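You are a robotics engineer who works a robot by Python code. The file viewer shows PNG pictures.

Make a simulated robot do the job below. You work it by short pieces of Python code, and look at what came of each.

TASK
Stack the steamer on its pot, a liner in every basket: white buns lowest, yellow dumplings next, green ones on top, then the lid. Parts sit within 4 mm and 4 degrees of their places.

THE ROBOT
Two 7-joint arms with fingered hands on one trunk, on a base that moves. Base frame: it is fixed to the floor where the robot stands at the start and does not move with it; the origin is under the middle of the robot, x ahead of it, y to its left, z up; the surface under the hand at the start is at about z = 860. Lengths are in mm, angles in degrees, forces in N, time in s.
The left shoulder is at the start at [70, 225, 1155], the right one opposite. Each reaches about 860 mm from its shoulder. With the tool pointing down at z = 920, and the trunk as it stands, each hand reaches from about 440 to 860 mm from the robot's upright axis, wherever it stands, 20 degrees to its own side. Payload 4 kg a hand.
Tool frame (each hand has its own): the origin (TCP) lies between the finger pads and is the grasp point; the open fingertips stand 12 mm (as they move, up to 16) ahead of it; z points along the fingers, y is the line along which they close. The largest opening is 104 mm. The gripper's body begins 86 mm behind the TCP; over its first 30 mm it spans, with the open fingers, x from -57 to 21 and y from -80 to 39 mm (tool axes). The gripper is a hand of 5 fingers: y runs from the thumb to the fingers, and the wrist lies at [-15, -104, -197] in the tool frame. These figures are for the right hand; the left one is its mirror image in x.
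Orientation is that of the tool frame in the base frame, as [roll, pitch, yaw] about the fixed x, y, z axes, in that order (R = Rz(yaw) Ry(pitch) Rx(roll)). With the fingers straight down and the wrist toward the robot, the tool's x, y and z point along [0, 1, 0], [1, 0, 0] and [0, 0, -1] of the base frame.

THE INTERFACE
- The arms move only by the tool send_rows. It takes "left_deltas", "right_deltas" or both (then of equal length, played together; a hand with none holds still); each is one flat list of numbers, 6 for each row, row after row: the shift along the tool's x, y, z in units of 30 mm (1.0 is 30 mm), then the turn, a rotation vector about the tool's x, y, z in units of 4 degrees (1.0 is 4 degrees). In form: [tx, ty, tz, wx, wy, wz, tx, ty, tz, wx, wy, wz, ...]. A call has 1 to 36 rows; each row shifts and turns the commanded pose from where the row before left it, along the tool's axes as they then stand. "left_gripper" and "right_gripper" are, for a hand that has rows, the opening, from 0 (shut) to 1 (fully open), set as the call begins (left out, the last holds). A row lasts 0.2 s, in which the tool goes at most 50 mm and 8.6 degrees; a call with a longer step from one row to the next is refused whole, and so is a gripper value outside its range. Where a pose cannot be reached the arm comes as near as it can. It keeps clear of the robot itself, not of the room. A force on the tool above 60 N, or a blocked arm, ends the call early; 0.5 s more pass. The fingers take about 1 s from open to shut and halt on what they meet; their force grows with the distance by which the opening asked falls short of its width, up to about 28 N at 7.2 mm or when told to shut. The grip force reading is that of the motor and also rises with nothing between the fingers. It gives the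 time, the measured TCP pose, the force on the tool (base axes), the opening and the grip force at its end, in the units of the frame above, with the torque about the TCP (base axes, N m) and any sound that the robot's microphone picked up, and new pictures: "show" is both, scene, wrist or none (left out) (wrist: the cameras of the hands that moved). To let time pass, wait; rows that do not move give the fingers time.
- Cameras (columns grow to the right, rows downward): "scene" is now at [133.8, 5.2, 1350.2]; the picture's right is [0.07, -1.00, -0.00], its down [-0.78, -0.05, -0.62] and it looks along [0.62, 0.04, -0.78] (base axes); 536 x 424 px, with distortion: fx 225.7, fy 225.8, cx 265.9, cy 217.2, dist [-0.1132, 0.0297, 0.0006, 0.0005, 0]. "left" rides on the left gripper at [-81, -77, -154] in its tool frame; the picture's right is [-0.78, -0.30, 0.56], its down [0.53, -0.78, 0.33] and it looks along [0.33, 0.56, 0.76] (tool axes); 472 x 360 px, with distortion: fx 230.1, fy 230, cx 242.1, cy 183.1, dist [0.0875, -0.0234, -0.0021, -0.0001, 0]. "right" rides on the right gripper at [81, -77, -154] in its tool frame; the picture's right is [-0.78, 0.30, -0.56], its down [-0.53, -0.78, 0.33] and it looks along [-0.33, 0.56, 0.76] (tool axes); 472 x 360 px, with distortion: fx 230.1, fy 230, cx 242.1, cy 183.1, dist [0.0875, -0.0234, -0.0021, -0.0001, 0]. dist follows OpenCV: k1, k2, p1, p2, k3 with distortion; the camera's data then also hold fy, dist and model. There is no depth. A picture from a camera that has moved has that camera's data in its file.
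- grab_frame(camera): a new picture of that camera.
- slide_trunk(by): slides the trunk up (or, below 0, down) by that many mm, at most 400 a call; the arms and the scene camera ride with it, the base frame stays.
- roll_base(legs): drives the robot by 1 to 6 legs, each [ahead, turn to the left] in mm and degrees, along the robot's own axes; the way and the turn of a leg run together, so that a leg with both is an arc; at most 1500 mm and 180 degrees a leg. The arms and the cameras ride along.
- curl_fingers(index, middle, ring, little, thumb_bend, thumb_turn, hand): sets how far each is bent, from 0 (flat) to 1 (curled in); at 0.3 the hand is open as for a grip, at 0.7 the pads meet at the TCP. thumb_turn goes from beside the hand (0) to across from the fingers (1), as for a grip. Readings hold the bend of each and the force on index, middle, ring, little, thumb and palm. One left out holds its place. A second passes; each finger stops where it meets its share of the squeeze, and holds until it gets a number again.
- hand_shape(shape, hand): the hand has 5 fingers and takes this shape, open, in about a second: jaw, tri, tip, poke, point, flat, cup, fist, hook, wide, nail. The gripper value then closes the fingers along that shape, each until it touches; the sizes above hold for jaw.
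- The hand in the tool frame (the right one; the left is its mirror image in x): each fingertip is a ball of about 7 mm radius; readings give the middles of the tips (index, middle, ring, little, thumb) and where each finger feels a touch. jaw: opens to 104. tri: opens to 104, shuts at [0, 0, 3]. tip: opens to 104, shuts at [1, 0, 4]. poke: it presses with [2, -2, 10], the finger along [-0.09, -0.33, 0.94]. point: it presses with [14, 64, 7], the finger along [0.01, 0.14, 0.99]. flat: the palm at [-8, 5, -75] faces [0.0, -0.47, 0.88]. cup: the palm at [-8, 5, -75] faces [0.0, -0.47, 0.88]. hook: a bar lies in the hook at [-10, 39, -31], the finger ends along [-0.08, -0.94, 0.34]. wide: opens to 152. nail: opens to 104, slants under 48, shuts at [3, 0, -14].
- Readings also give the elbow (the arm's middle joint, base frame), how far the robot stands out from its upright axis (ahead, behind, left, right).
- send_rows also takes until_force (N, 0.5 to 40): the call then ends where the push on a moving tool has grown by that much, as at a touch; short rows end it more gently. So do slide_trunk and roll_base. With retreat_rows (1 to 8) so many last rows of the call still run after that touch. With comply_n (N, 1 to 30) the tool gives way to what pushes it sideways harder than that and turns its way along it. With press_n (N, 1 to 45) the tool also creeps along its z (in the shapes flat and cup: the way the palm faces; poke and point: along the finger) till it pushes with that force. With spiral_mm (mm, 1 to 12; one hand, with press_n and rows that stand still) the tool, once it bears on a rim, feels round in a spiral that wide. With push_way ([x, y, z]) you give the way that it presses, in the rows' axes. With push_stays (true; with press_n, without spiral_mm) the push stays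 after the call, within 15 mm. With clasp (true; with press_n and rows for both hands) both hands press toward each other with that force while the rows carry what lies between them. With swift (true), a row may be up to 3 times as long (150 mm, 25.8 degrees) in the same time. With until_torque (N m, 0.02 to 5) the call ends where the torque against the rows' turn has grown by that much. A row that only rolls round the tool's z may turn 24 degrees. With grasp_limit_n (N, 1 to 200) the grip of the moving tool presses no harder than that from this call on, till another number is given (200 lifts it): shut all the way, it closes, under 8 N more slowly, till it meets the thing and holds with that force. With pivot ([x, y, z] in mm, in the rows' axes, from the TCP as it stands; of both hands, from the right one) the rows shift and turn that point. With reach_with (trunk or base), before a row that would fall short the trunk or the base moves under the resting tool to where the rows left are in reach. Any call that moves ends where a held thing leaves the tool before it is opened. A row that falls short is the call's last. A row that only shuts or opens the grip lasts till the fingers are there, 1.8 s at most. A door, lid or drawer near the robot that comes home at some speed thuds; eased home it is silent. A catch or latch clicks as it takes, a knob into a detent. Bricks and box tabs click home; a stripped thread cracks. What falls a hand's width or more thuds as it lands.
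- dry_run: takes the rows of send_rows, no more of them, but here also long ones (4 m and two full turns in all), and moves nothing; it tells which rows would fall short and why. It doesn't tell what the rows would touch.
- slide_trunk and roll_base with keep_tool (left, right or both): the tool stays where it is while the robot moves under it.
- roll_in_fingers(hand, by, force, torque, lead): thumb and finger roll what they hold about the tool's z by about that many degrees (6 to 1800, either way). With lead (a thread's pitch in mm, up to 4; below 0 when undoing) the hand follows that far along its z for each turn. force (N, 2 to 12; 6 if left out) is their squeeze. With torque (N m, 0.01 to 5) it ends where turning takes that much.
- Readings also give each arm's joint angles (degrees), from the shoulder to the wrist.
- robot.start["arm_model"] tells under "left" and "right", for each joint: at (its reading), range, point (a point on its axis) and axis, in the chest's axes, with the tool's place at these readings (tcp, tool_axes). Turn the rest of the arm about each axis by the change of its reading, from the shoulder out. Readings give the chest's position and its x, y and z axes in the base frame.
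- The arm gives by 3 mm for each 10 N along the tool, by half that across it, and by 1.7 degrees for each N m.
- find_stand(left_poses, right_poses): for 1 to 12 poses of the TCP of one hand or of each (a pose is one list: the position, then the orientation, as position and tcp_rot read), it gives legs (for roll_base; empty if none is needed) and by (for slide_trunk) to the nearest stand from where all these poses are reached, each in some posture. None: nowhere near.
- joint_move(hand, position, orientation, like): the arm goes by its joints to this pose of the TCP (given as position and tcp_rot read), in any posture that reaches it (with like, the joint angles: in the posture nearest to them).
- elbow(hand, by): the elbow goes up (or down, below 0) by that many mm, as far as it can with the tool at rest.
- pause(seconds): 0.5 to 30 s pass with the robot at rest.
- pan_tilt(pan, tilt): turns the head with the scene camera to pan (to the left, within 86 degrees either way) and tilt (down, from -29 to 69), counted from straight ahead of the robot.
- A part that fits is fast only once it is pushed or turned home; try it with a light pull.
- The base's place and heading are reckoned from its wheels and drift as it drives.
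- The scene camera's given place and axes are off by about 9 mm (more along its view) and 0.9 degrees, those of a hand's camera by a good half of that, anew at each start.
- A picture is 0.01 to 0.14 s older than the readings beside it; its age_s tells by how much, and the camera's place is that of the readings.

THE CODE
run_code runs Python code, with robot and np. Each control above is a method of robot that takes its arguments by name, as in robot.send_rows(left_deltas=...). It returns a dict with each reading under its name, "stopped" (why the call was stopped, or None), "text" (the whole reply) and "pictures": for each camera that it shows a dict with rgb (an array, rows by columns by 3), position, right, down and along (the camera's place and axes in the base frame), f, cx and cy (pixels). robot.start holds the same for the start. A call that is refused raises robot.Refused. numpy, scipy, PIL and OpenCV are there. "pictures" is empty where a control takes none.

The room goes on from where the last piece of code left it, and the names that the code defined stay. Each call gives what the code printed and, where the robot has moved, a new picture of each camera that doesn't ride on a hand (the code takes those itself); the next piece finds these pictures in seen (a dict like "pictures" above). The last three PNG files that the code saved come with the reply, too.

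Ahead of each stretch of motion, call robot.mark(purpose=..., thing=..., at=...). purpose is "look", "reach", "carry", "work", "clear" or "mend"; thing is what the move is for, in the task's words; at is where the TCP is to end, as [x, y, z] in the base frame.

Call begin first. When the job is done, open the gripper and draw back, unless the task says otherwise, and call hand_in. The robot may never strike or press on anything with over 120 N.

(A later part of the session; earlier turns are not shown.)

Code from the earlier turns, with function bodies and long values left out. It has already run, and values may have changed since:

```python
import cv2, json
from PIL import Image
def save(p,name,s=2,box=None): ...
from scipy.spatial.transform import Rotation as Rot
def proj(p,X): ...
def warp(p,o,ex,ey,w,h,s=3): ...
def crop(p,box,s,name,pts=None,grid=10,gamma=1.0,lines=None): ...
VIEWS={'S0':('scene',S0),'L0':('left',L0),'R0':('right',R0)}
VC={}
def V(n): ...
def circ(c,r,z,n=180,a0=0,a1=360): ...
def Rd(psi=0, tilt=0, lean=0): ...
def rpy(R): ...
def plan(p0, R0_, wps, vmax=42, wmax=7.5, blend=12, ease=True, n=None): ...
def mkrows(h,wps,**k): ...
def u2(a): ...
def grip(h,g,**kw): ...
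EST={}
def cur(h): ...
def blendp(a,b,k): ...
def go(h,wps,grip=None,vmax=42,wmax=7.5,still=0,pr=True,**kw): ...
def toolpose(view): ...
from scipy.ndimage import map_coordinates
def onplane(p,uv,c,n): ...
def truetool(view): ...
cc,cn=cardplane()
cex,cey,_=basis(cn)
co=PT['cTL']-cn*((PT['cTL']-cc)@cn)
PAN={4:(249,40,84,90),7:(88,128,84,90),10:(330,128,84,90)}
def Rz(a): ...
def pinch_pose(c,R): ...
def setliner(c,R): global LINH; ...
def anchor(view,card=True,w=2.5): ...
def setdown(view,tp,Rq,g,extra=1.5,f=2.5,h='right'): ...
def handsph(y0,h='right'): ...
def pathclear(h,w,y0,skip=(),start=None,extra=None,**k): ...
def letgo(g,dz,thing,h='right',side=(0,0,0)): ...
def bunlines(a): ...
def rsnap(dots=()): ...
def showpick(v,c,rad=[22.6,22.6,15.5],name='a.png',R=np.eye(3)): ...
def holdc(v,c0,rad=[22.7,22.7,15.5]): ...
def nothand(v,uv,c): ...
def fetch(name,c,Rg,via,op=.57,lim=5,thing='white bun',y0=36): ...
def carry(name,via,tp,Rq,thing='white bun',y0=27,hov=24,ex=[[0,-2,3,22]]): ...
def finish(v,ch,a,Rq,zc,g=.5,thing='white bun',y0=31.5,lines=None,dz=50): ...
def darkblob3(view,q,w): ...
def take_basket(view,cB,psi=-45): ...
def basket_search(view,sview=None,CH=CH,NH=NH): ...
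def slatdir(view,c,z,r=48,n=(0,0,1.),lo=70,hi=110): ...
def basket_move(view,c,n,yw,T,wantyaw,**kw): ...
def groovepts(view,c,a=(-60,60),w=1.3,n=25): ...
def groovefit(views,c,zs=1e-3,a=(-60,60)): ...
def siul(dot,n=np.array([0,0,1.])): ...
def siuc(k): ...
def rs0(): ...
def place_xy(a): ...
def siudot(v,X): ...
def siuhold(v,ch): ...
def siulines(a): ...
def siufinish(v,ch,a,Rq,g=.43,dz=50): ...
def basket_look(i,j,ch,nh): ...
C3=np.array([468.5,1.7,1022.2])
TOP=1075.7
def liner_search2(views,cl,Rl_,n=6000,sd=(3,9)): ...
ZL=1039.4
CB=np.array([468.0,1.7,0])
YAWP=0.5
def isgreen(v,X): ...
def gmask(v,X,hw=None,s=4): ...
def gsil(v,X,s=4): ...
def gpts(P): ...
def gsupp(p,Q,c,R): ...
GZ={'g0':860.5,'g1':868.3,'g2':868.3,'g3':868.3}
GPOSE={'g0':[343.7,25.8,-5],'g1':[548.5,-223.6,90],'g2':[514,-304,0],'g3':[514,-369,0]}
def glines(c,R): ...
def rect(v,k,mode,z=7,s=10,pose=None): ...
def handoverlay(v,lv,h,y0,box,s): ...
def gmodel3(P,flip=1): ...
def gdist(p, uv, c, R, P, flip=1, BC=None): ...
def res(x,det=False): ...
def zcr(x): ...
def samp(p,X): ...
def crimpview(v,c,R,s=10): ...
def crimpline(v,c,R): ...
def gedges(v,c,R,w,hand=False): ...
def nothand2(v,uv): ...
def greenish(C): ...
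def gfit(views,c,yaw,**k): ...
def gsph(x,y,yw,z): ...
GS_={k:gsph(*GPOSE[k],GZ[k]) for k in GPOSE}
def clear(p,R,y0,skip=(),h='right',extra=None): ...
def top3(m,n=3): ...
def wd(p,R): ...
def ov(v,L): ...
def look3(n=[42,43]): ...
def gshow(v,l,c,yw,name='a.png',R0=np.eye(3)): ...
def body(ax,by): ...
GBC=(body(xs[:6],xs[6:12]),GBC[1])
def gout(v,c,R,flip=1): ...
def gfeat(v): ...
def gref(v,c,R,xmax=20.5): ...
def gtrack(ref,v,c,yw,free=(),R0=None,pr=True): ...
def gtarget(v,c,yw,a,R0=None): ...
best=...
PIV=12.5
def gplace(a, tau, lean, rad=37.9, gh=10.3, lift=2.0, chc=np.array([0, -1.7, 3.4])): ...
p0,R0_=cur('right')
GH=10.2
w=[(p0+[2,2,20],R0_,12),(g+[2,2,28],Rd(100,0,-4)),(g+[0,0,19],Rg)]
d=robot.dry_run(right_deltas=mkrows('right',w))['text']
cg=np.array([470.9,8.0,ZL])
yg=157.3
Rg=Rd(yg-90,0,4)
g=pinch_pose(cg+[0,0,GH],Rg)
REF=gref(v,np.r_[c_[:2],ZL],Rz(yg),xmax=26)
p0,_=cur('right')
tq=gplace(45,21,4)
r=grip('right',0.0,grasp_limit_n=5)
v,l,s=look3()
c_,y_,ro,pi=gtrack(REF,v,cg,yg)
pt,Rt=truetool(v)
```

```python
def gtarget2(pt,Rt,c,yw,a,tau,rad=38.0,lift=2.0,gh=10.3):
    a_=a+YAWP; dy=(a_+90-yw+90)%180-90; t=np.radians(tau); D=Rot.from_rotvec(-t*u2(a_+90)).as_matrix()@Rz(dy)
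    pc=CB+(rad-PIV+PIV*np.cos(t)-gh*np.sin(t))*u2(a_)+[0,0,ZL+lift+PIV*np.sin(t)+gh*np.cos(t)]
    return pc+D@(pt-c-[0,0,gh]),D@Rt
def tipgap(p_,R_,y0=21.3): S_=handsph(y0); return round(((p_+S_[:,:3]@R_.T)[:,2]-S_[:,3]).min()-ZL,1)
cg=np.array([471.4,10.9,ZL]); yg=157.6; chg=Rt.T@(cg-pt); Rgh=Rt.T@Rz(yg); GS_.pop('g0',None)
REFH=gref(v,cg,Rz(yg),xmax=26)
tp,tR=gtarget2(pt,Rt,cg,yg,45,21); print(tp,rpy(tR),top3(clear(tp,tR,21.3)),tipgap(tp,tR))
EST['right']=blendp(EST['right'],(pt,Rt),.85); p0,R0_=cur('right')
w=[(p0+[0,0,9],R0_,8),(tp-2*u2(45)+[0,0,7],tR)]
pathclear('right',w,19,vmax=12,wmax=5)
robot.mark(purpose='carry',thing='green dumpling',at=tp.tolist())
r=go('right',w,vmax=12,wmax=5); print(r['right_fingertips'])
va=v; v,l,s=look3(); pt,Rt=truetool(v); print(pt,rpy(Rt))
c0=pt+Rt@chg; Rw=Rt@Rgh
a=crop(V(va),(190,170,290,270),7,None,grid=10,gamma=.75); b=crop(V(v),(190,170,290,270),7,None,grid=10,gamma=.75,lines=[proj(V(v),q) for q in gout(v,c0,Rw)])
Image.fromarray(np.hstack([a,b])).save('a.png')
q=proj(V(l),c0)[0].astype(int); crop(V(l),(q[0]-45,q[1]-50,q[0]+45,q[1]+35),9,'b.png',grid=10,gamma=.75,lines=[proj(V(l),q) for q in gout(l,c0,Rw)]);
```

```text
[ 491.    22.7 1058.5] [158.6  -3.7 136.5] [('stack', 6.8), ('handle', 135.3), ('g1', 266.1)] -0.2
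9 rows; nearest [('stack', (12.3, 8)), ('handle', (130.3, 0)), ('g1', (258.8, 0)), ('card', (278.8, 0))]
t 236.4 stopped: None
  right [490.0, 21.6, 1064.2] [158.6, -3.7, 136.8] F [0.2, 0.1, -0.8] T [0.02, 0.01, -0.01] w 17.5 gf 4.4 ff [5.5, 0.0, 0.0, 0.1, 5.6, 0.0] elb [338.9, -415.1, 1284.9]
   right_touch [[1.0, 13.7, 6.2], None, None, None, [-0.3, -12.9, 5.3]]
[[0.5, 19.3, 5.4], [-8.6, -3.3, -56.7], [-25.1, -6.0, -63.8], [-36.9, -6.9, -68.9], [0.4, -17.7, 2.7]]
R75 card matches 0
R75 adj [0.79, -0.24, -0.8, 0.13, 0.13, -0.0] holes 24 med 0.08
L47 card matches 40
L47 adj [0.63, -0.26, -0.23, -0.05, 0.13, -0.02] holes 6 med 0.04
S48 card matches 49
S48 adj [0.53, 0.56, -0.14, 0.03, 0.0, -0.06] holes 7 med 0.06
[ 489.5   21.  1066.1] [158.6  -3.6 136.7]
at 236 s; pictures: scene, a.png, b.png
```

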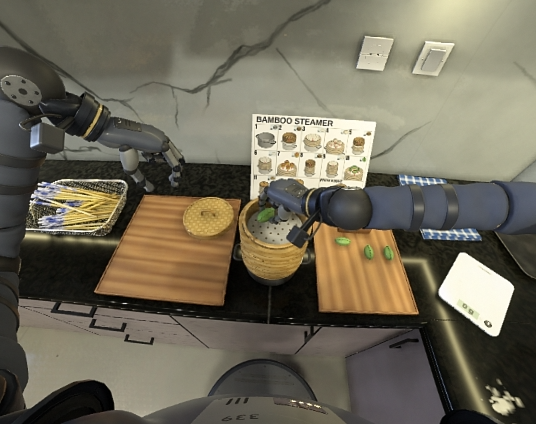

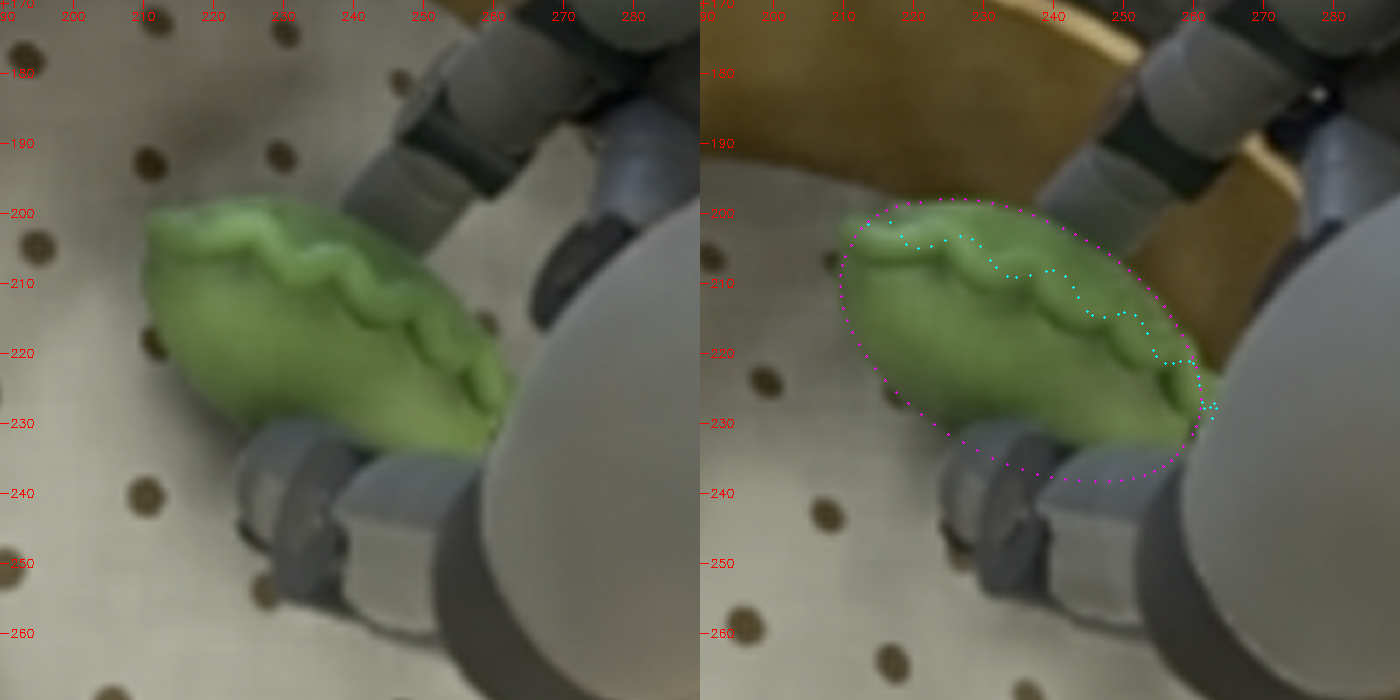

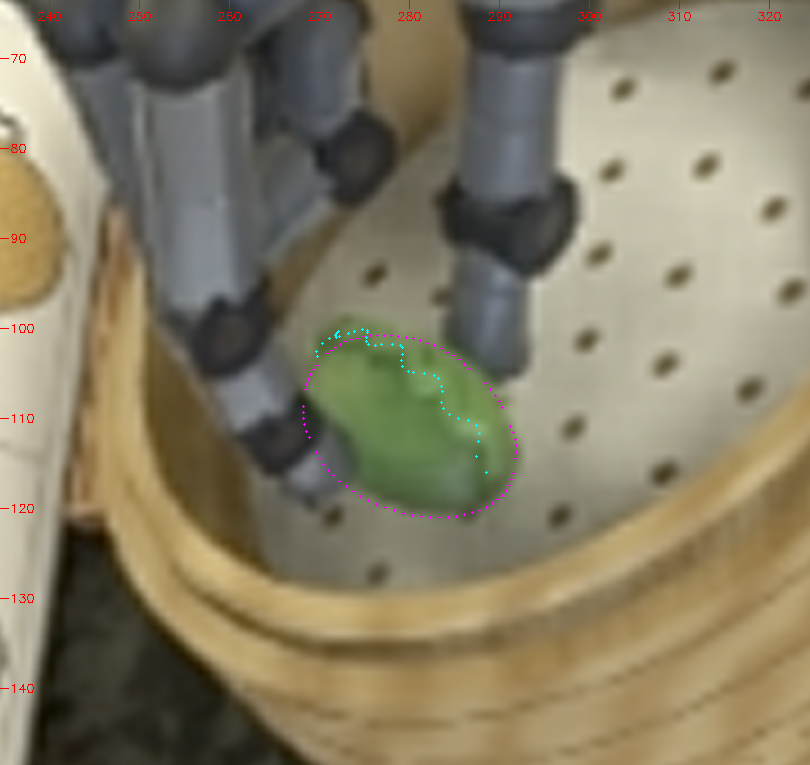

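```python
tp2=tp+[0,0,.9]; EST['right']=blendp(EST['right'],(pt,Rt),.85); p0,_=cur('right'); print(tp2-p0)
r=go('right',[(tp2,tR)],vmax=4,until_force=2.5)
v=rsnap(); pt,Rt=truetool(v); print('off target',pt-tp2,top3(clear(pt,Rt,21.3),1),tipgap(pt,Rt))
if np.linalg.norm((pt-tp2)[:2])<1.6 and abs((pt-tp2)[2])<1.8:
    robot.mark(purpose='clear',thing='green dumpling',at=(tp2+[0,0,50]).tolist())
    r=grip('right',.31)
    v,l,s=look3(); c0=place_xy(45)+[0,0,ZL]
    c_,y_=gfit([v],c0,135.5); gfit([l],c0,135.5); gfit([s],c0,135.5); gshow(v,l,c_,y_); print('want',c0)
```

```text
[ 1.5  1.6 -6.5]
t 237.5 stopped: None
  right [491.4, 23.5, 1058.9] [158.6, -3.6, 136.3] F [-0.4, -1.0, 0.3] T [0.0, -0.04, -0.02] w 17.5 gf 4.8 ff [5.5, 0.1, 0.0, 0.0, 5.5, 0.0] elb [340.4, -414.8, 1281.3]
   right_touch [[0.1, 13.7, 6.6], None, None, None, [0.1, -12.5, 4.6]]
R76 card matches 0
R76 adj [0.74, -0.11, -0.41, 0.11, 0.05, -0.11] holes 22 med 0.04
off target [-0.5 -0.3 -0.3] [('stack', 7.6)] 0.5
t 239.0 stopped: None
  right [490.9, 23.4, 1059.5] [158.6, -3.6, 136.3] F [0.7, -0.3, 1.1] T [-0.01, 0.02, -0.02] w 35.1 gf 0.1 ff [0.0, 0.0, 0.0, 0.0, 1.1, 0.0] elb [340.4, -414.8, 1281.3]
   right_touch [None, None, None, None, [4.5, -27.6, 11.7]]
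   tips [[0.0, 23.1, 4.0], [-7.5, -3.8, -47.8], [-25.5, -6.5, -57.4], [-34.6, -7.5, -62.2], [-0.3, -24.6, 2.0]]
R77 card matches 0
R77 adj [1.0, -0.16, -0.38, 0.12, 0.03, -0.09] holes 19 med 0.08
L48 card matches 41
L48 adj [0.47, -0.17, -0.1, -0.06, 0.14, -0.0] holes 6 med 0.04
S49 card matches 50
S49 adj [0.33, 0.23, -0.11, 0.02, 0.01, -0.04] holes 3 med 0.05
['R77'] c [ 496.9   30.1 1039.4] yaw 131.2 n [30] med 0.22 crimp []
['L48'] c [ 495.    28.5 1039.4] yaw 131.0 n [42] med 0.14 crimp []
['S49'] c [ 496.3   29.  1039.4] yaw 134.9 n [45] med 0.05 crimp []
want [ 495.1   29.3 1039.4]
at 239 s; pictures: scene, a.png
```

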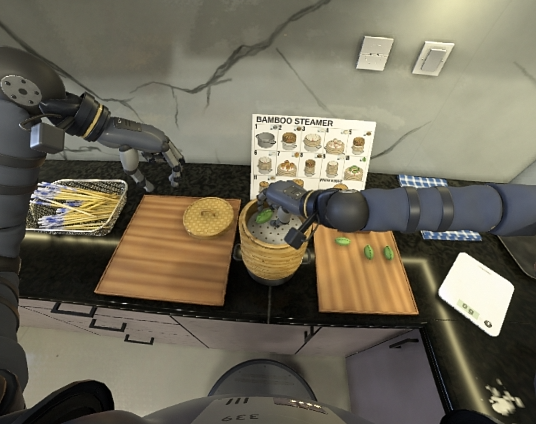

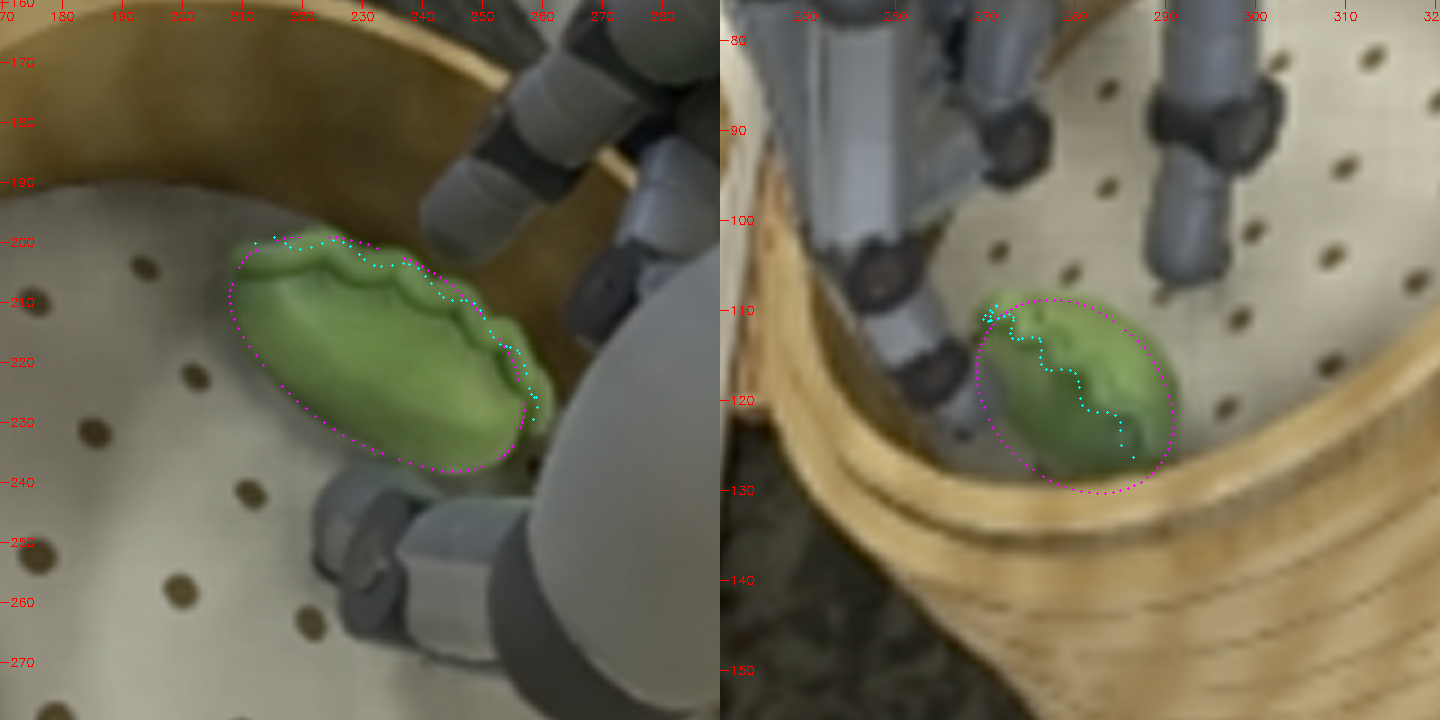

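```python
pt,Rt=truetool(v); EST['right']=blendp(EST['right'],(pt,Rt),.7); p0,R0_=cur('right')
GS_['p45']=gsph(496,29.2,133,ZL)
w=[(p0+[-1,-1,22],R0_,14),(p0+[4,-2,52],Rd(52,10,6)),([528,16,1132],Rd(66,0,8))]
pathclear('right',w,22.5); print([round(clear(*q,22.5)['p45'],1) for q in plan(p0,R0_,w)])
d=robot.dry_run(right_deltas=mkrows('right',w))['text']; assert 'every row is in reach' in d
robot.mark(purpose='clear',thing='green dumpling',at=[528,16,1132])
r=go('right',w)
v,l,s=look3(); c0=np.array([496,29.2,ZL])
c_,y_=gfit([v],c0,133); gfit([l],c0,133); gfit([s],c0,133); print(V(v)['position']-c0)
Image.fromarray(np.vstack([np.hstack([crimpview(q,c_,Rz(y_)) for q in (v,l)]),np.hstack([crimpview(q,c_,Rz(y_)) for q in (s,'R77')])])).save('b.png'); save(V(v),'a.png',2)
```

```text
7 rows; nearest [('p45', (-0.4, 0)), ('stack', (7.1, 0)), ('handle', (137.8, 0)), ('card', (265.1, 6))]
[2.3, 12.9, 24.0, 37.8, 47.5, 58.5, 63.8]
t 241.1 stopped: None
  right [527.4, 16.8, 1132.4] [-179.5, -8.1, 156.1] F [-0.5, 1.0, -0.4] T [0.01, -0.01, -0.02] w 31.9 gf 0.1 ff [0.0, 0.0, 0.0, 0.0, 0.0, 0.1] elb [361.4, -352.7, 1374.3]
R78 card matches 6
R78 adj [-0.43, 0.52, -0.96, 0.02, 0.04, -0.12] holes 28 med 0.05
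L49 card matches 25
L49 adj [0.35, -0.04, -0.19, -0.06, 0.14, 0.01] holes 11 med 0.06
S50 card matches 30
S50 adj [-0.05, 0.32, -0.34, 0.0, 0.02, -0.08] holes 9 med 0.08
['R78'] c [ 495.2   29.5 1039.4] yaw 133.7 n [52] med 0.16 crimp []
['L49'] c [ 495.6   28.3 1039.4] yaw 132.7 n [48] med 0.14 crimp []
['S50'] c [ 495.6   28.5 1039.4] yaw 134.4 n [45] med 0.15 crimp []
[-51.3 -61.8 257.8]
at 241 s; pictures: scene, b.png, a.png
```

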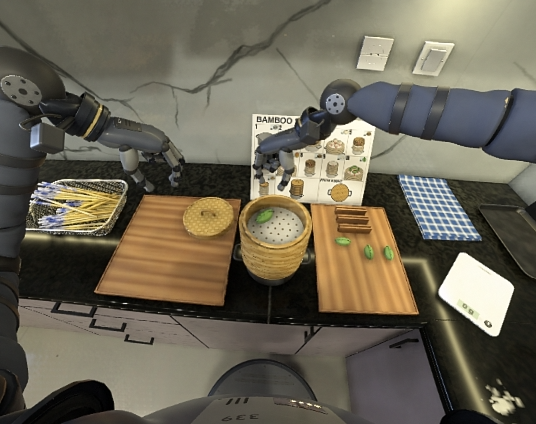

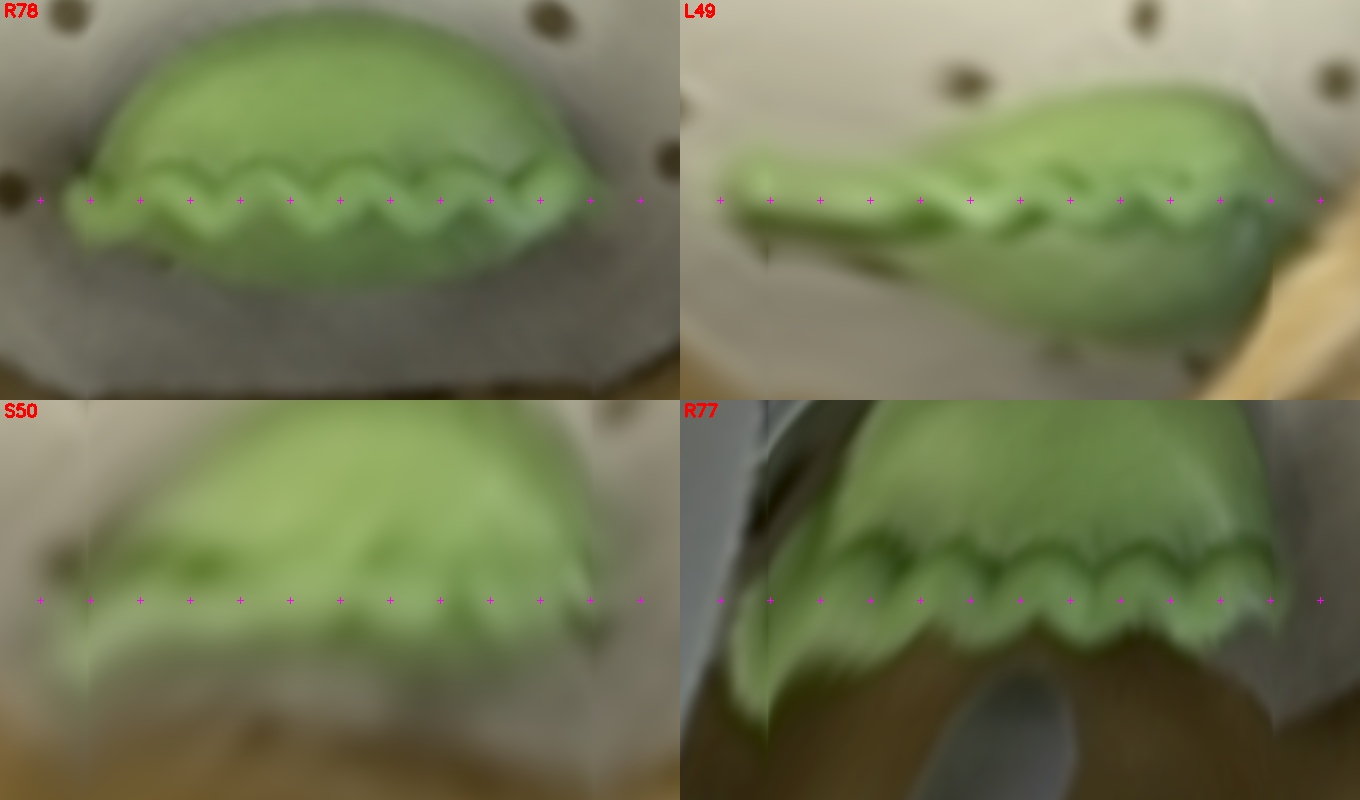

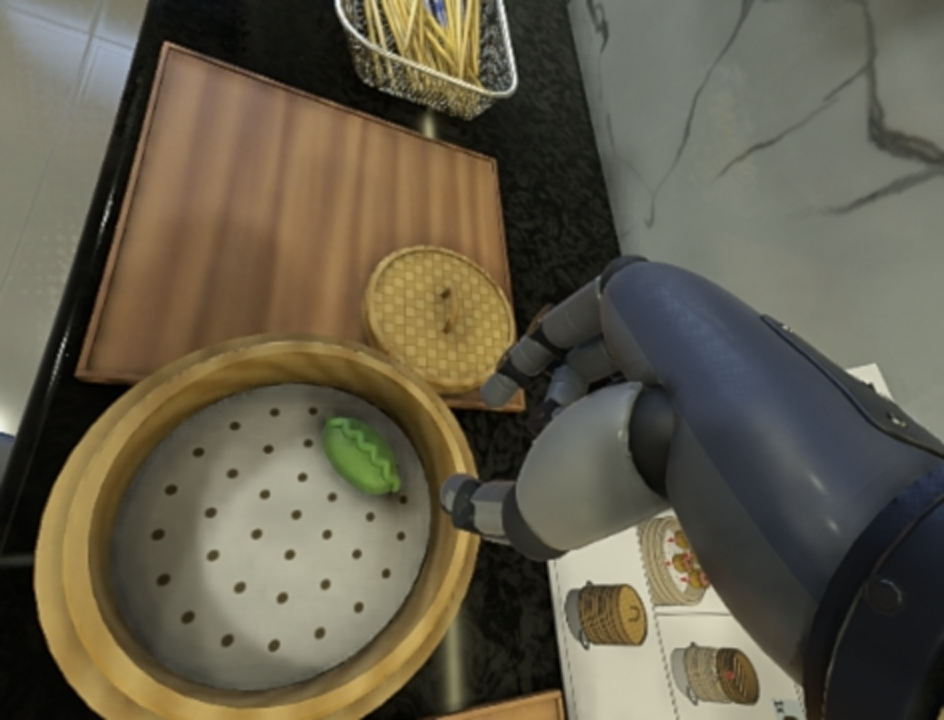

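```python
print(co,cex,cey,PAN if len(str(PAN))<600 else type(PAN))
X=onplane(V('R56'),np.array([262.,144.]),cc,cn); X=np.array(X).reshape(-1)[:3]; print(X,(X-co)@cex,(X-co)@cey)
T=[]
for v_ in ('R56','R55','R33','R32'):
    im=warp(V(v_),X-38*cex-32*cey,cex,cey,76,66,9); cv2.putText(im,v_,(4,16),0,.55,(255,0,0),2); T.append(im)
Image.fromarray(np.vstack([np.hstack(T[:2]),np.hstack(T[2:])])).save('a.png')
```

```text
[ 870.7   94.9 1125.7] [ 0. -1. -0.] [-0.5  0.  -0.9] {4: (249, 40, 84, 90), 7: (88, 128, 84, 90), 10: (330, 128, 84, 90)}
[ 785.7 -273.1  974.5] 368.056116532289 173.49556860439858
at 241 s; pictures: a.png
```

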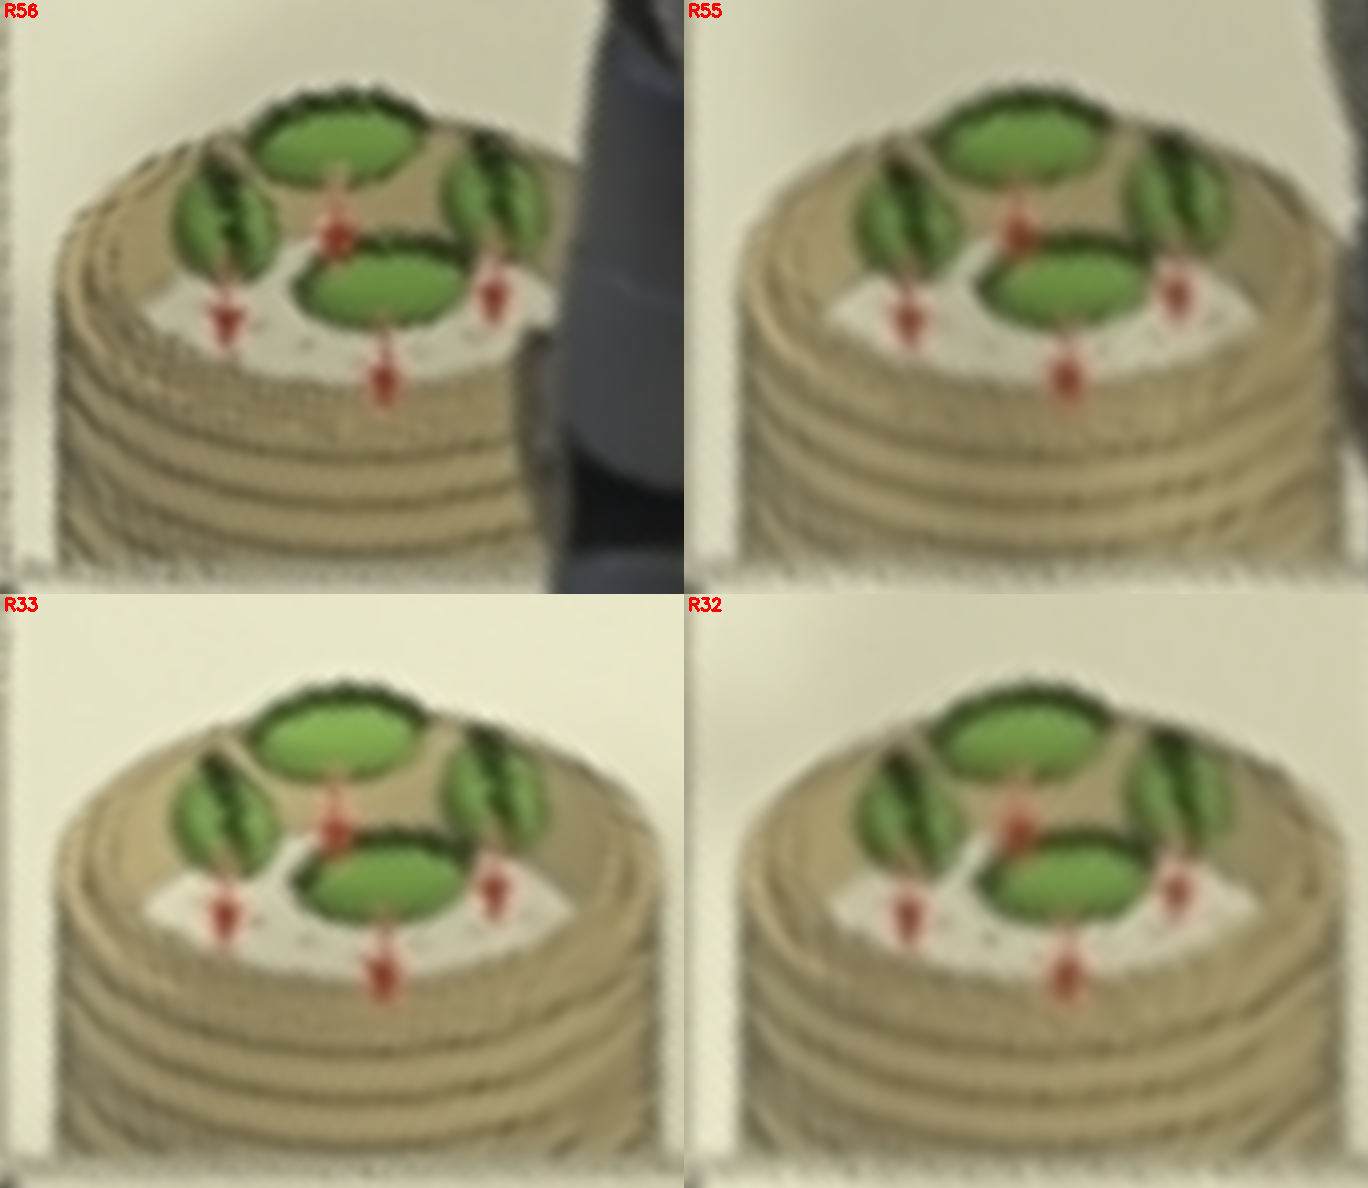

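```python
GS_['p45']=gsph(495.4,29,134,ZL); GDONE={45:(np.array([495.4,29,ZL]),133.9)}
GH=9.7; TIPC=np.array([0,-1.0,3.4]); EST['right']=blendp(EST['right'],truetool(v),.6)
def ghover(k,via,lean=4,op=.37):
    x,y,yw=GPOSE[k]; psi=(yw+90+30)%180-30; Rg=Rd(psi,0,lean); g=pinch_pose([x,y,GZ[k]+GH],Rg)
    w=via+[(g+[0,0,70],Rg),(g+[0,0,21],Rg,25)]; pathclear('right',w,26,(k,)); print('at grasp',top3(clear(g,Rg,26,(k,))))
    d=robot.dry_run(right_deltas=mkrows('right',w+[(g,Rg)]))['text']
    if 'every row is in reach' not in d: print(d); return
    robot.mark(purpose='reach',thing='green dumpling',at=g.tolist()); r=go('right',w,grip=op)
    v=rs0(); c_,y_=gfit([v],np.array([x,y,GZ[k]]),yw); pt,Rt=truetool(v); print(pt,rpy(Rt),Rt.T@(c_+[0,0,GH+21]-pt))
    a=crop(V(v),(170,160,290,280),6,None,grid=10,gamma=.75,lines=[proj(V(v),q) for q in gout(v,c_,Rz(y_))]); b=np.zeros((720,680,3),np.uint8); b[:400]=crimpview(v,c_,Rz(y_))
    Image.fromarray(np.hstack([a,b])).save('a.png'); return v,c_,y_
def crimp3():
    u=np.sort(np.r_[np.sin(np.linspace(-np.pi/2,np.pi/2,25)),np.linspace(-.9,.9,61)]); x=25.0*u
    return np.c_[x,1.6*np.sin(5*np.pi*u),zcr(x*25.3/25)]
GBC=(GBC[0],crimp3())
v,c_,y_=ghover('g2',[([524,-60,1128],Rd(74,0,6)),([516,-240,1040],Rd(88,0,4))])
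```

```text
13 rows; nearest [('g3', (21.1, 12)), ('stack', (22.7, 3)), ('g1', (38.1, 12)), ('rack', (52.2, 12))]
at grasp [('g3', 11.5), ('g1', 29.5), ('rack', 35.3)]
t 244.1 stopped: None
  right [514.4, -303.4, 901.5] [179.7, -4.0, -179.1] F [-0.4, -0.3, -0.4] T [0.01, 0.01, -0.01] w 37.0 gf 0.2 ff [0.0, 0.0, 0.0, 0.0, 0.0, 0.0] elb [275.8, -481.8, 1231.3]
R79 card matches 8
R79 adj [-0.32, 0.47, 0.09, 0.05, 0.04, 0.25] 7
['R79'] c [ 513.7 -302.8  868.3] yaw 1.6 n [40] med 0.09 crimp []
[ 513.1 -302.4  901.9] [ 179.6   -4.2 -179.3] [-0.7 -0.4  2.8]
at 244 s; pictures: scene, a.png
```

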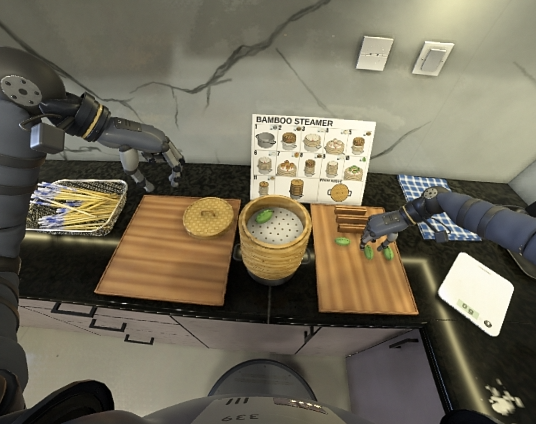

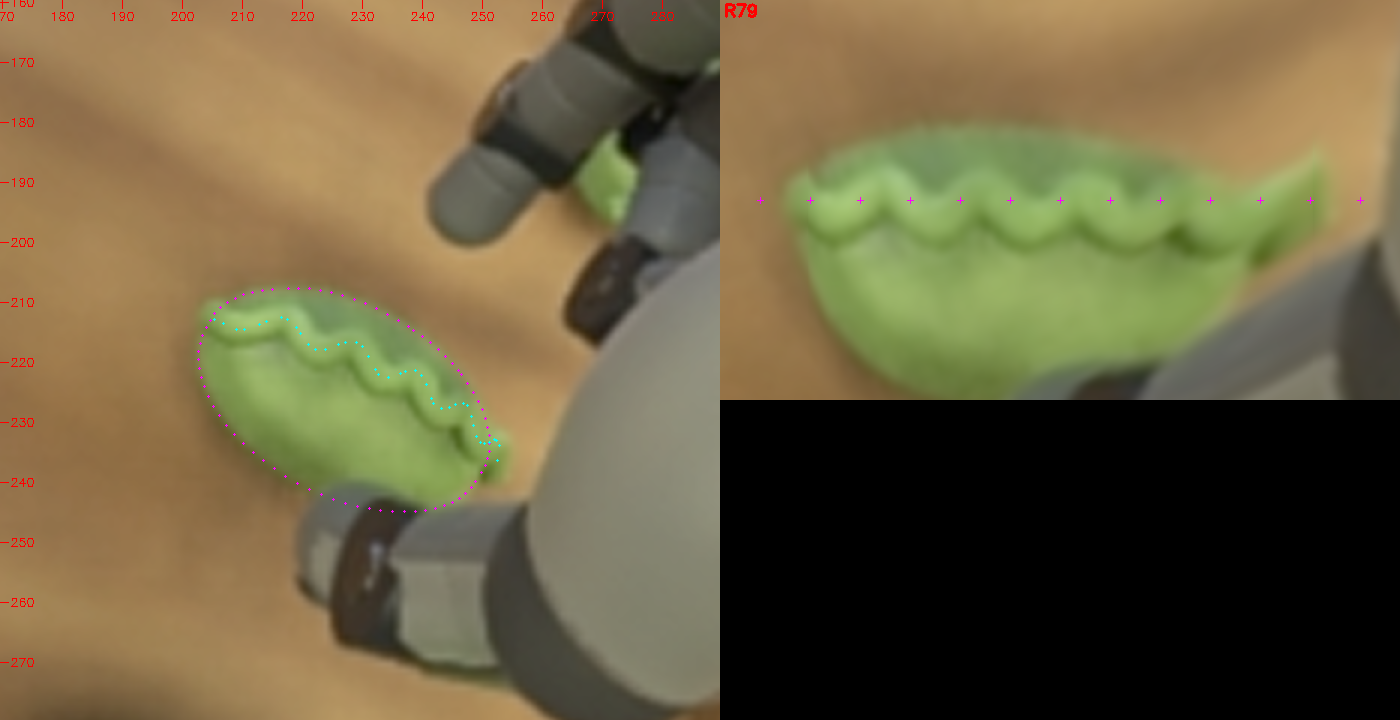

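```python
from scipy.optimize import minimize
def crimpyaw(v,c,yw,pr=False):
    for it in range(2):
        R=Rz(yw); xs=np.arange(-24,24.1,.25); ys=np.arange(-8,8.1,.25); x,y=np.meshgrid(xs,ys); C=samp(V(v),c+np.stack([x,y,zcr(x)+.3],-1)@R.T)
        g=np.log(np.clip(C[...,1],5,None)); g=g-cv2.GaussianBlur(g,(0,0),8)
        X,Y=np.meshgrid(np.arange(-6,6.1,.25),np.arange(-5,5.1,.25)); ok=cv2.erode(greenish(C).astype(np.uint8),np.ones((5,5)))
        def pat(im,dx,dy,o=1): return map_coordinates(im,[(Y+dy+8)*4,(X+dx+24)*4],order=o)
        m=(pat(ok,-10,0,0)>0)&(pat(ok,10,0,0)>0)
        def f(p): a=pat(g,-p[0]/2,-p[1]/2)[m]; b=pat(g,p[0]/2,p[1]/2)[m]; return -np.corrcoef(a,b)[0,1]
        o=minimize(f,[20,.1],method='Nelder-Mead',options=dict(xatol=.01,fatol=1e-4,initial_simplex=[[20,0],[20.5,0],[20,.5]])); yw=yw+np.degrees(np.arctan2(o.x[1],o.x[0]))
    return round(yw,1),round(-o.fun,2),round(o.x[0],1)
for v_,c0,y0_ in (('R13',[343.6,27.3,860.5],-5.4),('R12',[343.8,25.8,860.5],-5.4),('L6',[342.7,25.7,860.5],-5.4),('R11',[342.6,25.3,860.5],-5.4),('R64',[344,26.3,860.5],-5.4),('R33',[550.4,-223.5,868.3],85.2),('R2',[550.4,-223.5,868.3],85.2),('R47',[514.8,-303.8,868.3],.5),('R2',[513.7,-303.8,868.3],.5),('R79',c_,1.),('R69',[472.7,3.6,ZL],135.5),('R70',[471.4,5,ZL],135.5),('R72',[472,8.5,ZL],157),('R73',[470.8,8.3,ZL],157),('R74',[471.4,11.2,ZL],157),('R77',[496,29.6,ZL],134),('R78',[495.2,29.5,ZL],134)):
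    print(v_,y0_,crimpyaw(v_,np.array(c0),y0_))
```

```text
R13 -5.4 (-4.5, 0.84, 19.6)
R12 -5.4 (-4.4, 0.88, 19.5)
L6 -5.4 (-5.0, 0.76, 19.7)
R11 -5.4 (-5.8, 0.89, 19.8)
R64 -5.4 (-9.9, 0.81, 18.3)
R33 85.2 (84.5, 0.9, 20.3)
R2 85.2 (85.3, 0.93, 20.3)
R47 0.5 (-0.3, 0.85, 19.7)
R2 0.5 (0.9, 0.86, 19.8)
R79 1.0 (-1.3, 0.84, 20.2)
R69 135.5 (135.0, 0.66, 19.7)
R70 135.5 (135.4, 0.5, 20.3)
R72 157 (154.6, 0.66, 19.9)
R73 157 (155.7, 0.78, 19.3)
R74 157 (154.3, 0.79, 20.6)
R77 134 (131.8, 0.82, 19.9)
R78 134 (134.2, 0.85, 20.3)
at 244 s; pictures: none, as the robot has not moved
```

```python
def gpinch(v,c,yw,lean=4,lim=4.5):
    global REF
    REF=gref(v,c,Rz(yw),xmax=26); psi=(yw+90+30)%180-30; Rg=Rd(psi,0,lean); g=pinch_pose(c+[0,0,GH],Rg)
    EST['right']=blendp(EST['right'],truetool(v),.8); p0,_=cur('right'); print(g-p0)
    r=go('right',[(np.r_[g[:2],p0[2]-9],Rg),(g,Rg)],vmax=10)
    assert r['stopped'] is None and np.linalg.norm(r['right_ft_force'])<2.4 and max(r['right_finger forces'])<.6
    r=grip('right',0.0,grasp_limit_n=lim)
    v=rs0(); c_,y_,ro,pi=gtrack(REF,v,c,yw); gtrack(REF,v,c,yw,free=('roll','pitch')); gfit([v],c_,y_); print(crimpyaw(v,c_,y_))
    pt,Rt=truetool(v); print(pt,rpy(Rt),Rt.T@(c_+[0,0,GH]-pt))
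    crop(V(v),(170,160,290,280),6,'a.png',grid=10,gamma=.75,lines=[proj(V(v),q) for q in gout(v,c_,Rz(y_))]); return v,c_,y_
v,cg,yg=gpinch(v,c_,0.4)
```

```text
[  0.6   0.7 -20.5]
t 245.1 stopped: None
  right [517.1, -302.2, 880.6] [-179.8, -3.7, -179.6] F [-0.2, -0.5, 0.0] T [-0.01, 0.01, -0.01] w 37.0 gf 0.2 ff [0.0, 0.0, 0.0, 0.0, 0.1, 0.0] elb [280.5, -473.8, 1222.0]
t 246.4 stopped: None
  right [517.3, -302.1, 881.0] [-179.8, -3.7, -179.6] F [0.7, -0.5, 0.6] T [0.02, 0.0, 0.02] w 27.4 gf 4.6 ff [3.2, 0.1, 0.0, 0.1, 3.3, 0.1] elb [280.5, -473.8, 1222.0]
   right_touch [[0.6, 14.2, 5.2], None, None, None, [0.7, -12.9, 5.2]]
   tips [[0.7, 20.1, 3.6], [-7.9, -3.7, -51.7], [-25.2, -7.1, -60.4], [-36.1, -7.8, -64.8], [-0.1, -19.0, 2.8]]
R80 card matches 8
R80 adj [0.13, 0.06, -0.14, 0.01, 0.13, 0.06] 8
R80 track [ 513.4 -299.   868.3] yaw 1.9 roll,pitch [-0.  0.] rms 0.35
R80 track [ 513.2 -299.1  868.3] yaw 2.7 roll,pitch [-0.4  1.7] rms 0.34
['R80'] c [ 513.7 -299.1  868.3] yaw 2.8 n [38] med 0.1 crimp []
(0.3, 0.63, 19.8)
[ 514.5 -301.5  881.6] [-179.8   -3.6 -179.8] [0.8 2.5 3.6]
at 246 s; pictures: scene, a.png
```

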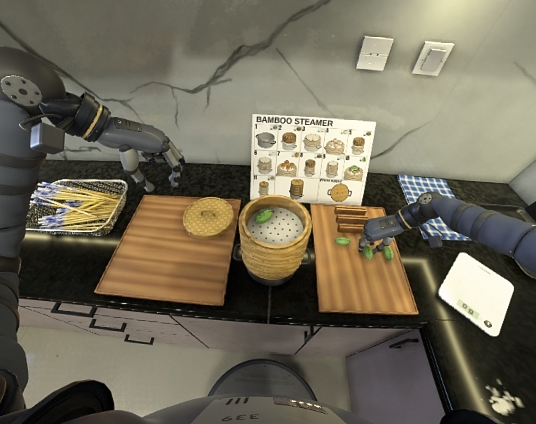

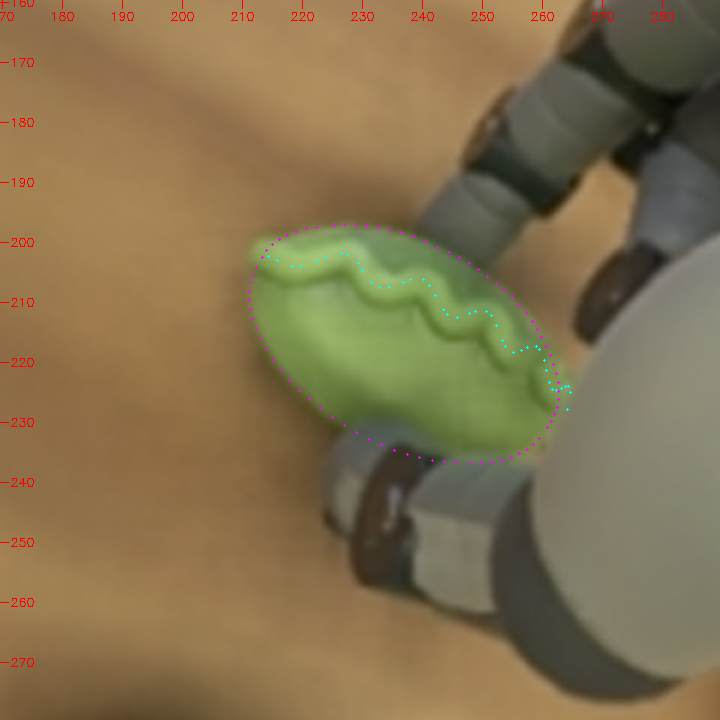

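```python
def gcarry(k,v,c,yw,a,tau,via,gap=1.2):
    global chg,Rgh,REFH,tp,tR
    pt,Rt=truetool(v); chg=Rt.T@(c-pt); Rgh=Rt.T@Rz(yw); REFH=(v,c,yw); GS_.pop(k,None)
    tp,tR=gtarget2(pt,Rt,c,yw,a,tau,gh=(pt+Rt@[0,0,3.4]-c)[2]); up=gap-tipgap(tp,tR,20.8); tp=tp+[0,0,up]; print(tp,rpy(tR),top3(clear(tp,tR,21.3)),'drop',2+up)
    EST['right']=blendp(EST['right'],(pt,Rt),.7); p0,R0_=cur('right'); inw=-2*u2(a)
    w=[(p0+[0,0,45],None,20)]+[(q,blendp((p0,R0_),(tp,tR),t)[1]) for q,t in via]+[(tp+inw+[0,0,62],tR),(tp+inw+[0,0,8],tR,20)]
    ex=[np.r_[chg+Rgh@[t,0,h],r_] for t,h,r_ in ((-19,9,8.5),(-10,11,13),(0,11,14.5),(10,11,13),(19,9,8.5))]
    pathclear('right',w,19,extra=ex,vmax=36)
    d=robot.dry_run(right_deltas=mkrows('right',w+[(tp,tR)],vmax=36))['text']
    if 'every row is in reach' not in d: print(d); return
    robot.mark(purpose='carry',thing='green dumpling',at=tp.tolist()); r=go('right',w,vmax=36); print(r['right_fingertips'])
    va=v; v,l,s=look3(); pt,Rt=truetool(v); print(pt,rpy(Rt)); c0=pt+Rt@chg; Rw=Rt@Rgh
    A=crop(V(va),(190,170,290,270),7,None,grid=10,gamma=.75,lines=[proj(V(va),q) for q in gout(va,c,Rz(yw))]); b=crop(V(v),(190,170,290,270),7,None,grid=10,gamma=.75,lines=[proj(V(v),q) for q in gout(v,c0,Rw)])
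    Image.fromarray(np.hstack([A,b])).save('a.png')
    # change in the hand, tracked as if the hand still stood at the pick
    VIEWS['Rtmp']=('right',dict(VIEWS[va][1],rgb=VIEWS[v][1]['rgb'])); VC['Rtmp']=VC.get(va,np.zeros(6)); ref=gref(va,c,Rz(yw),xmax=26)
    print('at pick',c,yw); gtrack(ref,'Rtmp',c,yw); gtrack(ref,'Rtmp',c,yw,free=('z','roll','pitch'))
    return v
cg=np.array([513.3,-299.9,869.2]); yg=1.8
v=gcarry('g2',v,cg,yg,135,20,[([492,-205,1055],.35),([466,-95,1135],.8)])
```

```text
[ 446.4   24.5 1059.1] [ 160.2   -3.9 -134.7] [('stack', 5.9), ('p45', 15.5), ('handle', 135.8)] drop 4.4
18 rows; nearest [('p45', (11.8, 17)), ('stack', (11.9, 17)), ('g3', (19.9, 0)), ('g1', (32.2, 0))]
t 250.4 stopped: None
  right [447.1, 23.8, 1065.8] [160.0, -4.1, -134.4] F [0.4, 0.3, -0.8] T [0.0, 0.01, 0.0] w 26.7 gf 4.6 ff [3.3, 0.1, 0.0, 0.0, 3.3, 0.1] elb [384.9, -313.7, 1233.3]
   right_touch [[1.4, 15.2, 4.8], None, None, None, [1.3, -12.9, 5.0]]
[[-0.5, 19.8, 4.4], [-8.0, -2.8, -56.3], [-25.6, -4.4, -63.2], [-37.2, -5.7, -69.0], [1.1, -18.5, 4.1]]
R81 card matches 0
R81 adj [0.28, -0.38, -1.17, 0.1, 0.16, -0.14] holes 21 med 0.12
L50 card matches 38
L50 adj [0.38, 0.3, -0.06, -0.01, 0.14, 0.01] holes 0 med 0.03
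S51 card matches 19
S51 adj [0.1, 0.38, -0.27, 0.02, 0.02, -0.04] holes 6 med 0.07
[ 447.    22.5 1067.1] [ 160.    -3.9 -134.5]
at pick [ 513.3 -299.9  869.2] 1.8
Rtmp track [ 512.5 -299.8  869.2] yaw 0.6 roll,pitch [0. 0.] rms 0.58
Rtmp track [ 511.8 -300.5  871.1] yaw 1.1 roll,pitch [2.8 0.8] rms 0.56
at 250 s; pictures: scene, a.png
```

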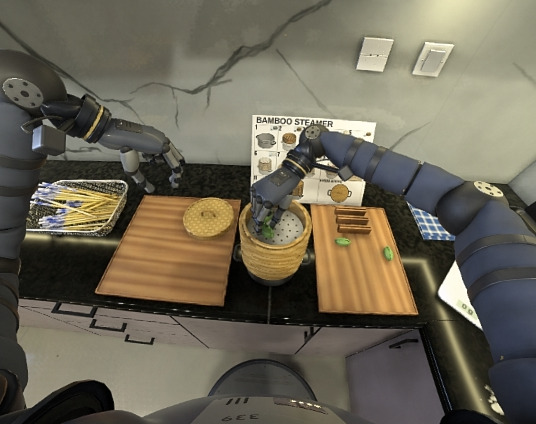

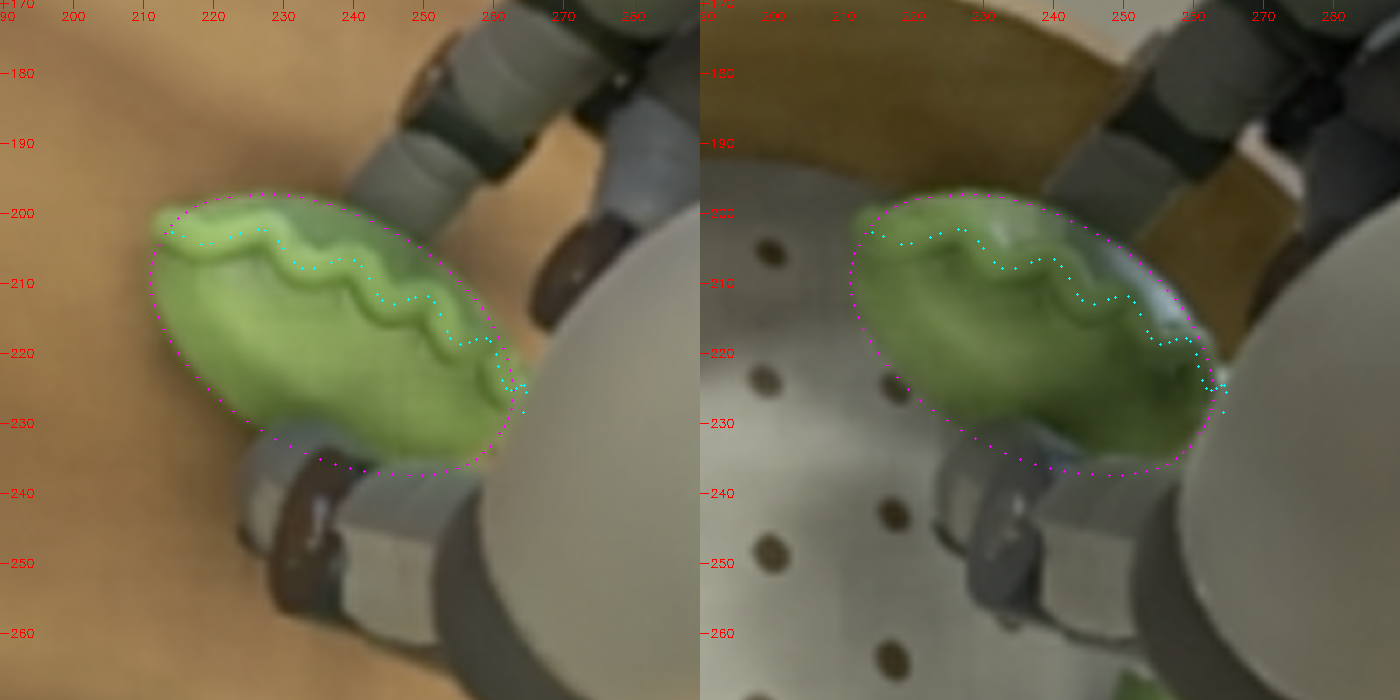

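```python
def gdrop(v,a,dz=-.5,dyaw=0.,op=.29):
    pt,Rt=truetool(v); tp2=tp+[0,0,dz]; tR2=Rz(dyaw)@tR; EST['right']=blendp(EST['right'],(pt,Rt),.85); p0,_=cur('right'); print(tp2-p0)
    r=go('right',[(tp2,tR2)],vmax=4,until_force=2.5)
    v=rsnap(); pt,Rt=truetool(v); print('off target',pt-tp2,np.degrees(Rot.from_matrix(Rt@tR2.T).as_rotvec()),top3(clear(pt,Rt,21.3),1),tipgap(pt,Rt,20.8))
    if np.linalg.norm((pt-tp2)[:2])<1.7 and -1.6<(pt-tp2)[2]<1.6:
        robot.mark(purpose='clear',thing='green dumpling',at=(tp2+[0,0,50]).tolist())
        r=grip('right',op)
        v,l,s=look3(); c0=place_xy(a)+[0,0,ZL]; yw=(a+90.5)%180
        c_,y_=gfit([v],c0,yw); print(crimpyaw(v,c_,y_))
        for q in (l,s):
            try: gfit([q],c0,yw)
            except Exception as e: print(q,'no fit')
        gshow(v,l,c_,y_); print('want',c0,yw)
    else: print('NOT RELEASED')
    return v
v=gdrop(v,135,dyaw=.4)
```

```text
[-0.7  1.9 -8.4]
t 251.5 stopped: None
  right [447.2, 25.0, 1058.9] [160.0, -4.1, -134.4] F [0.5, 0.4, -0.5] T [0.0, 0.0, 0.02] w 26.7 gf 3.9 ff [3.3, 0.0, 0.0, 0.0, 3.4, 0.1] elb [383.5, -310.2, 1230.8]
   right_touch [[0.7, 14.5, 4.1], None, None, None, [0.4, -13.1, 5.0]]
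R82 card matches 0
R82 adj [0.35, -1.06, -2.23, 0.09, 0.6, 0.06] holes 10 med 0.19
off target [ 0.8 -2.3  1.1] [ 0.4  0.1 -0.7] [('stack', 8.4)] 1.7
NOT RELEASED
at 252 s; pictures: scene
```

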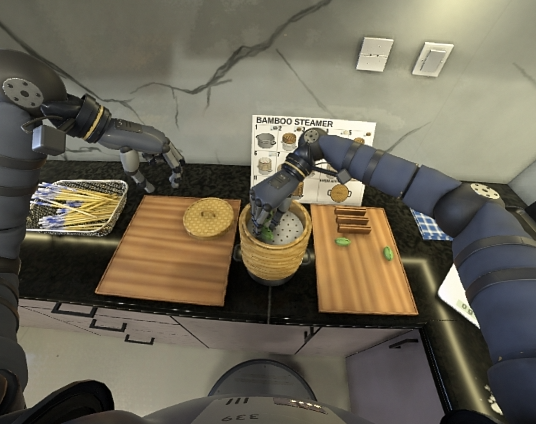

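```python
print(np.round(VC['R81'],2)); VC[v]=VC['R81'].copy(); anchor(v); anchor(v); pt,Rt=truetool(v); tp2=tp+[0,0,-.5]; print(pt-tp2,toolpose(v)[0]-tp2)
crop(V(v),(90,120,330,340),5,'a.png',grid=20,gamma=.75,lines=[proj(V(v),LINH),proj(V(v),circ(C3,70.8,TOP,90))]);
```

```text
[ 0.3 -0.4 -1.2  0.1  0.2 -0.1]
R82 card matches 0
R82 adj [1.34, -0.84, -0.11, 0.13, 0.21, -0.11] holes 22 med 0.15
R82 card matches 0
R82 adj [1.34, -0.84, -0.11, 0.13, 0.21, -0.11] holes 22 med 0.15
[ 0.1 -0.8 -0.3] [-0.  -2.2 -2.3]
at 252 s; pictures: a.png
```

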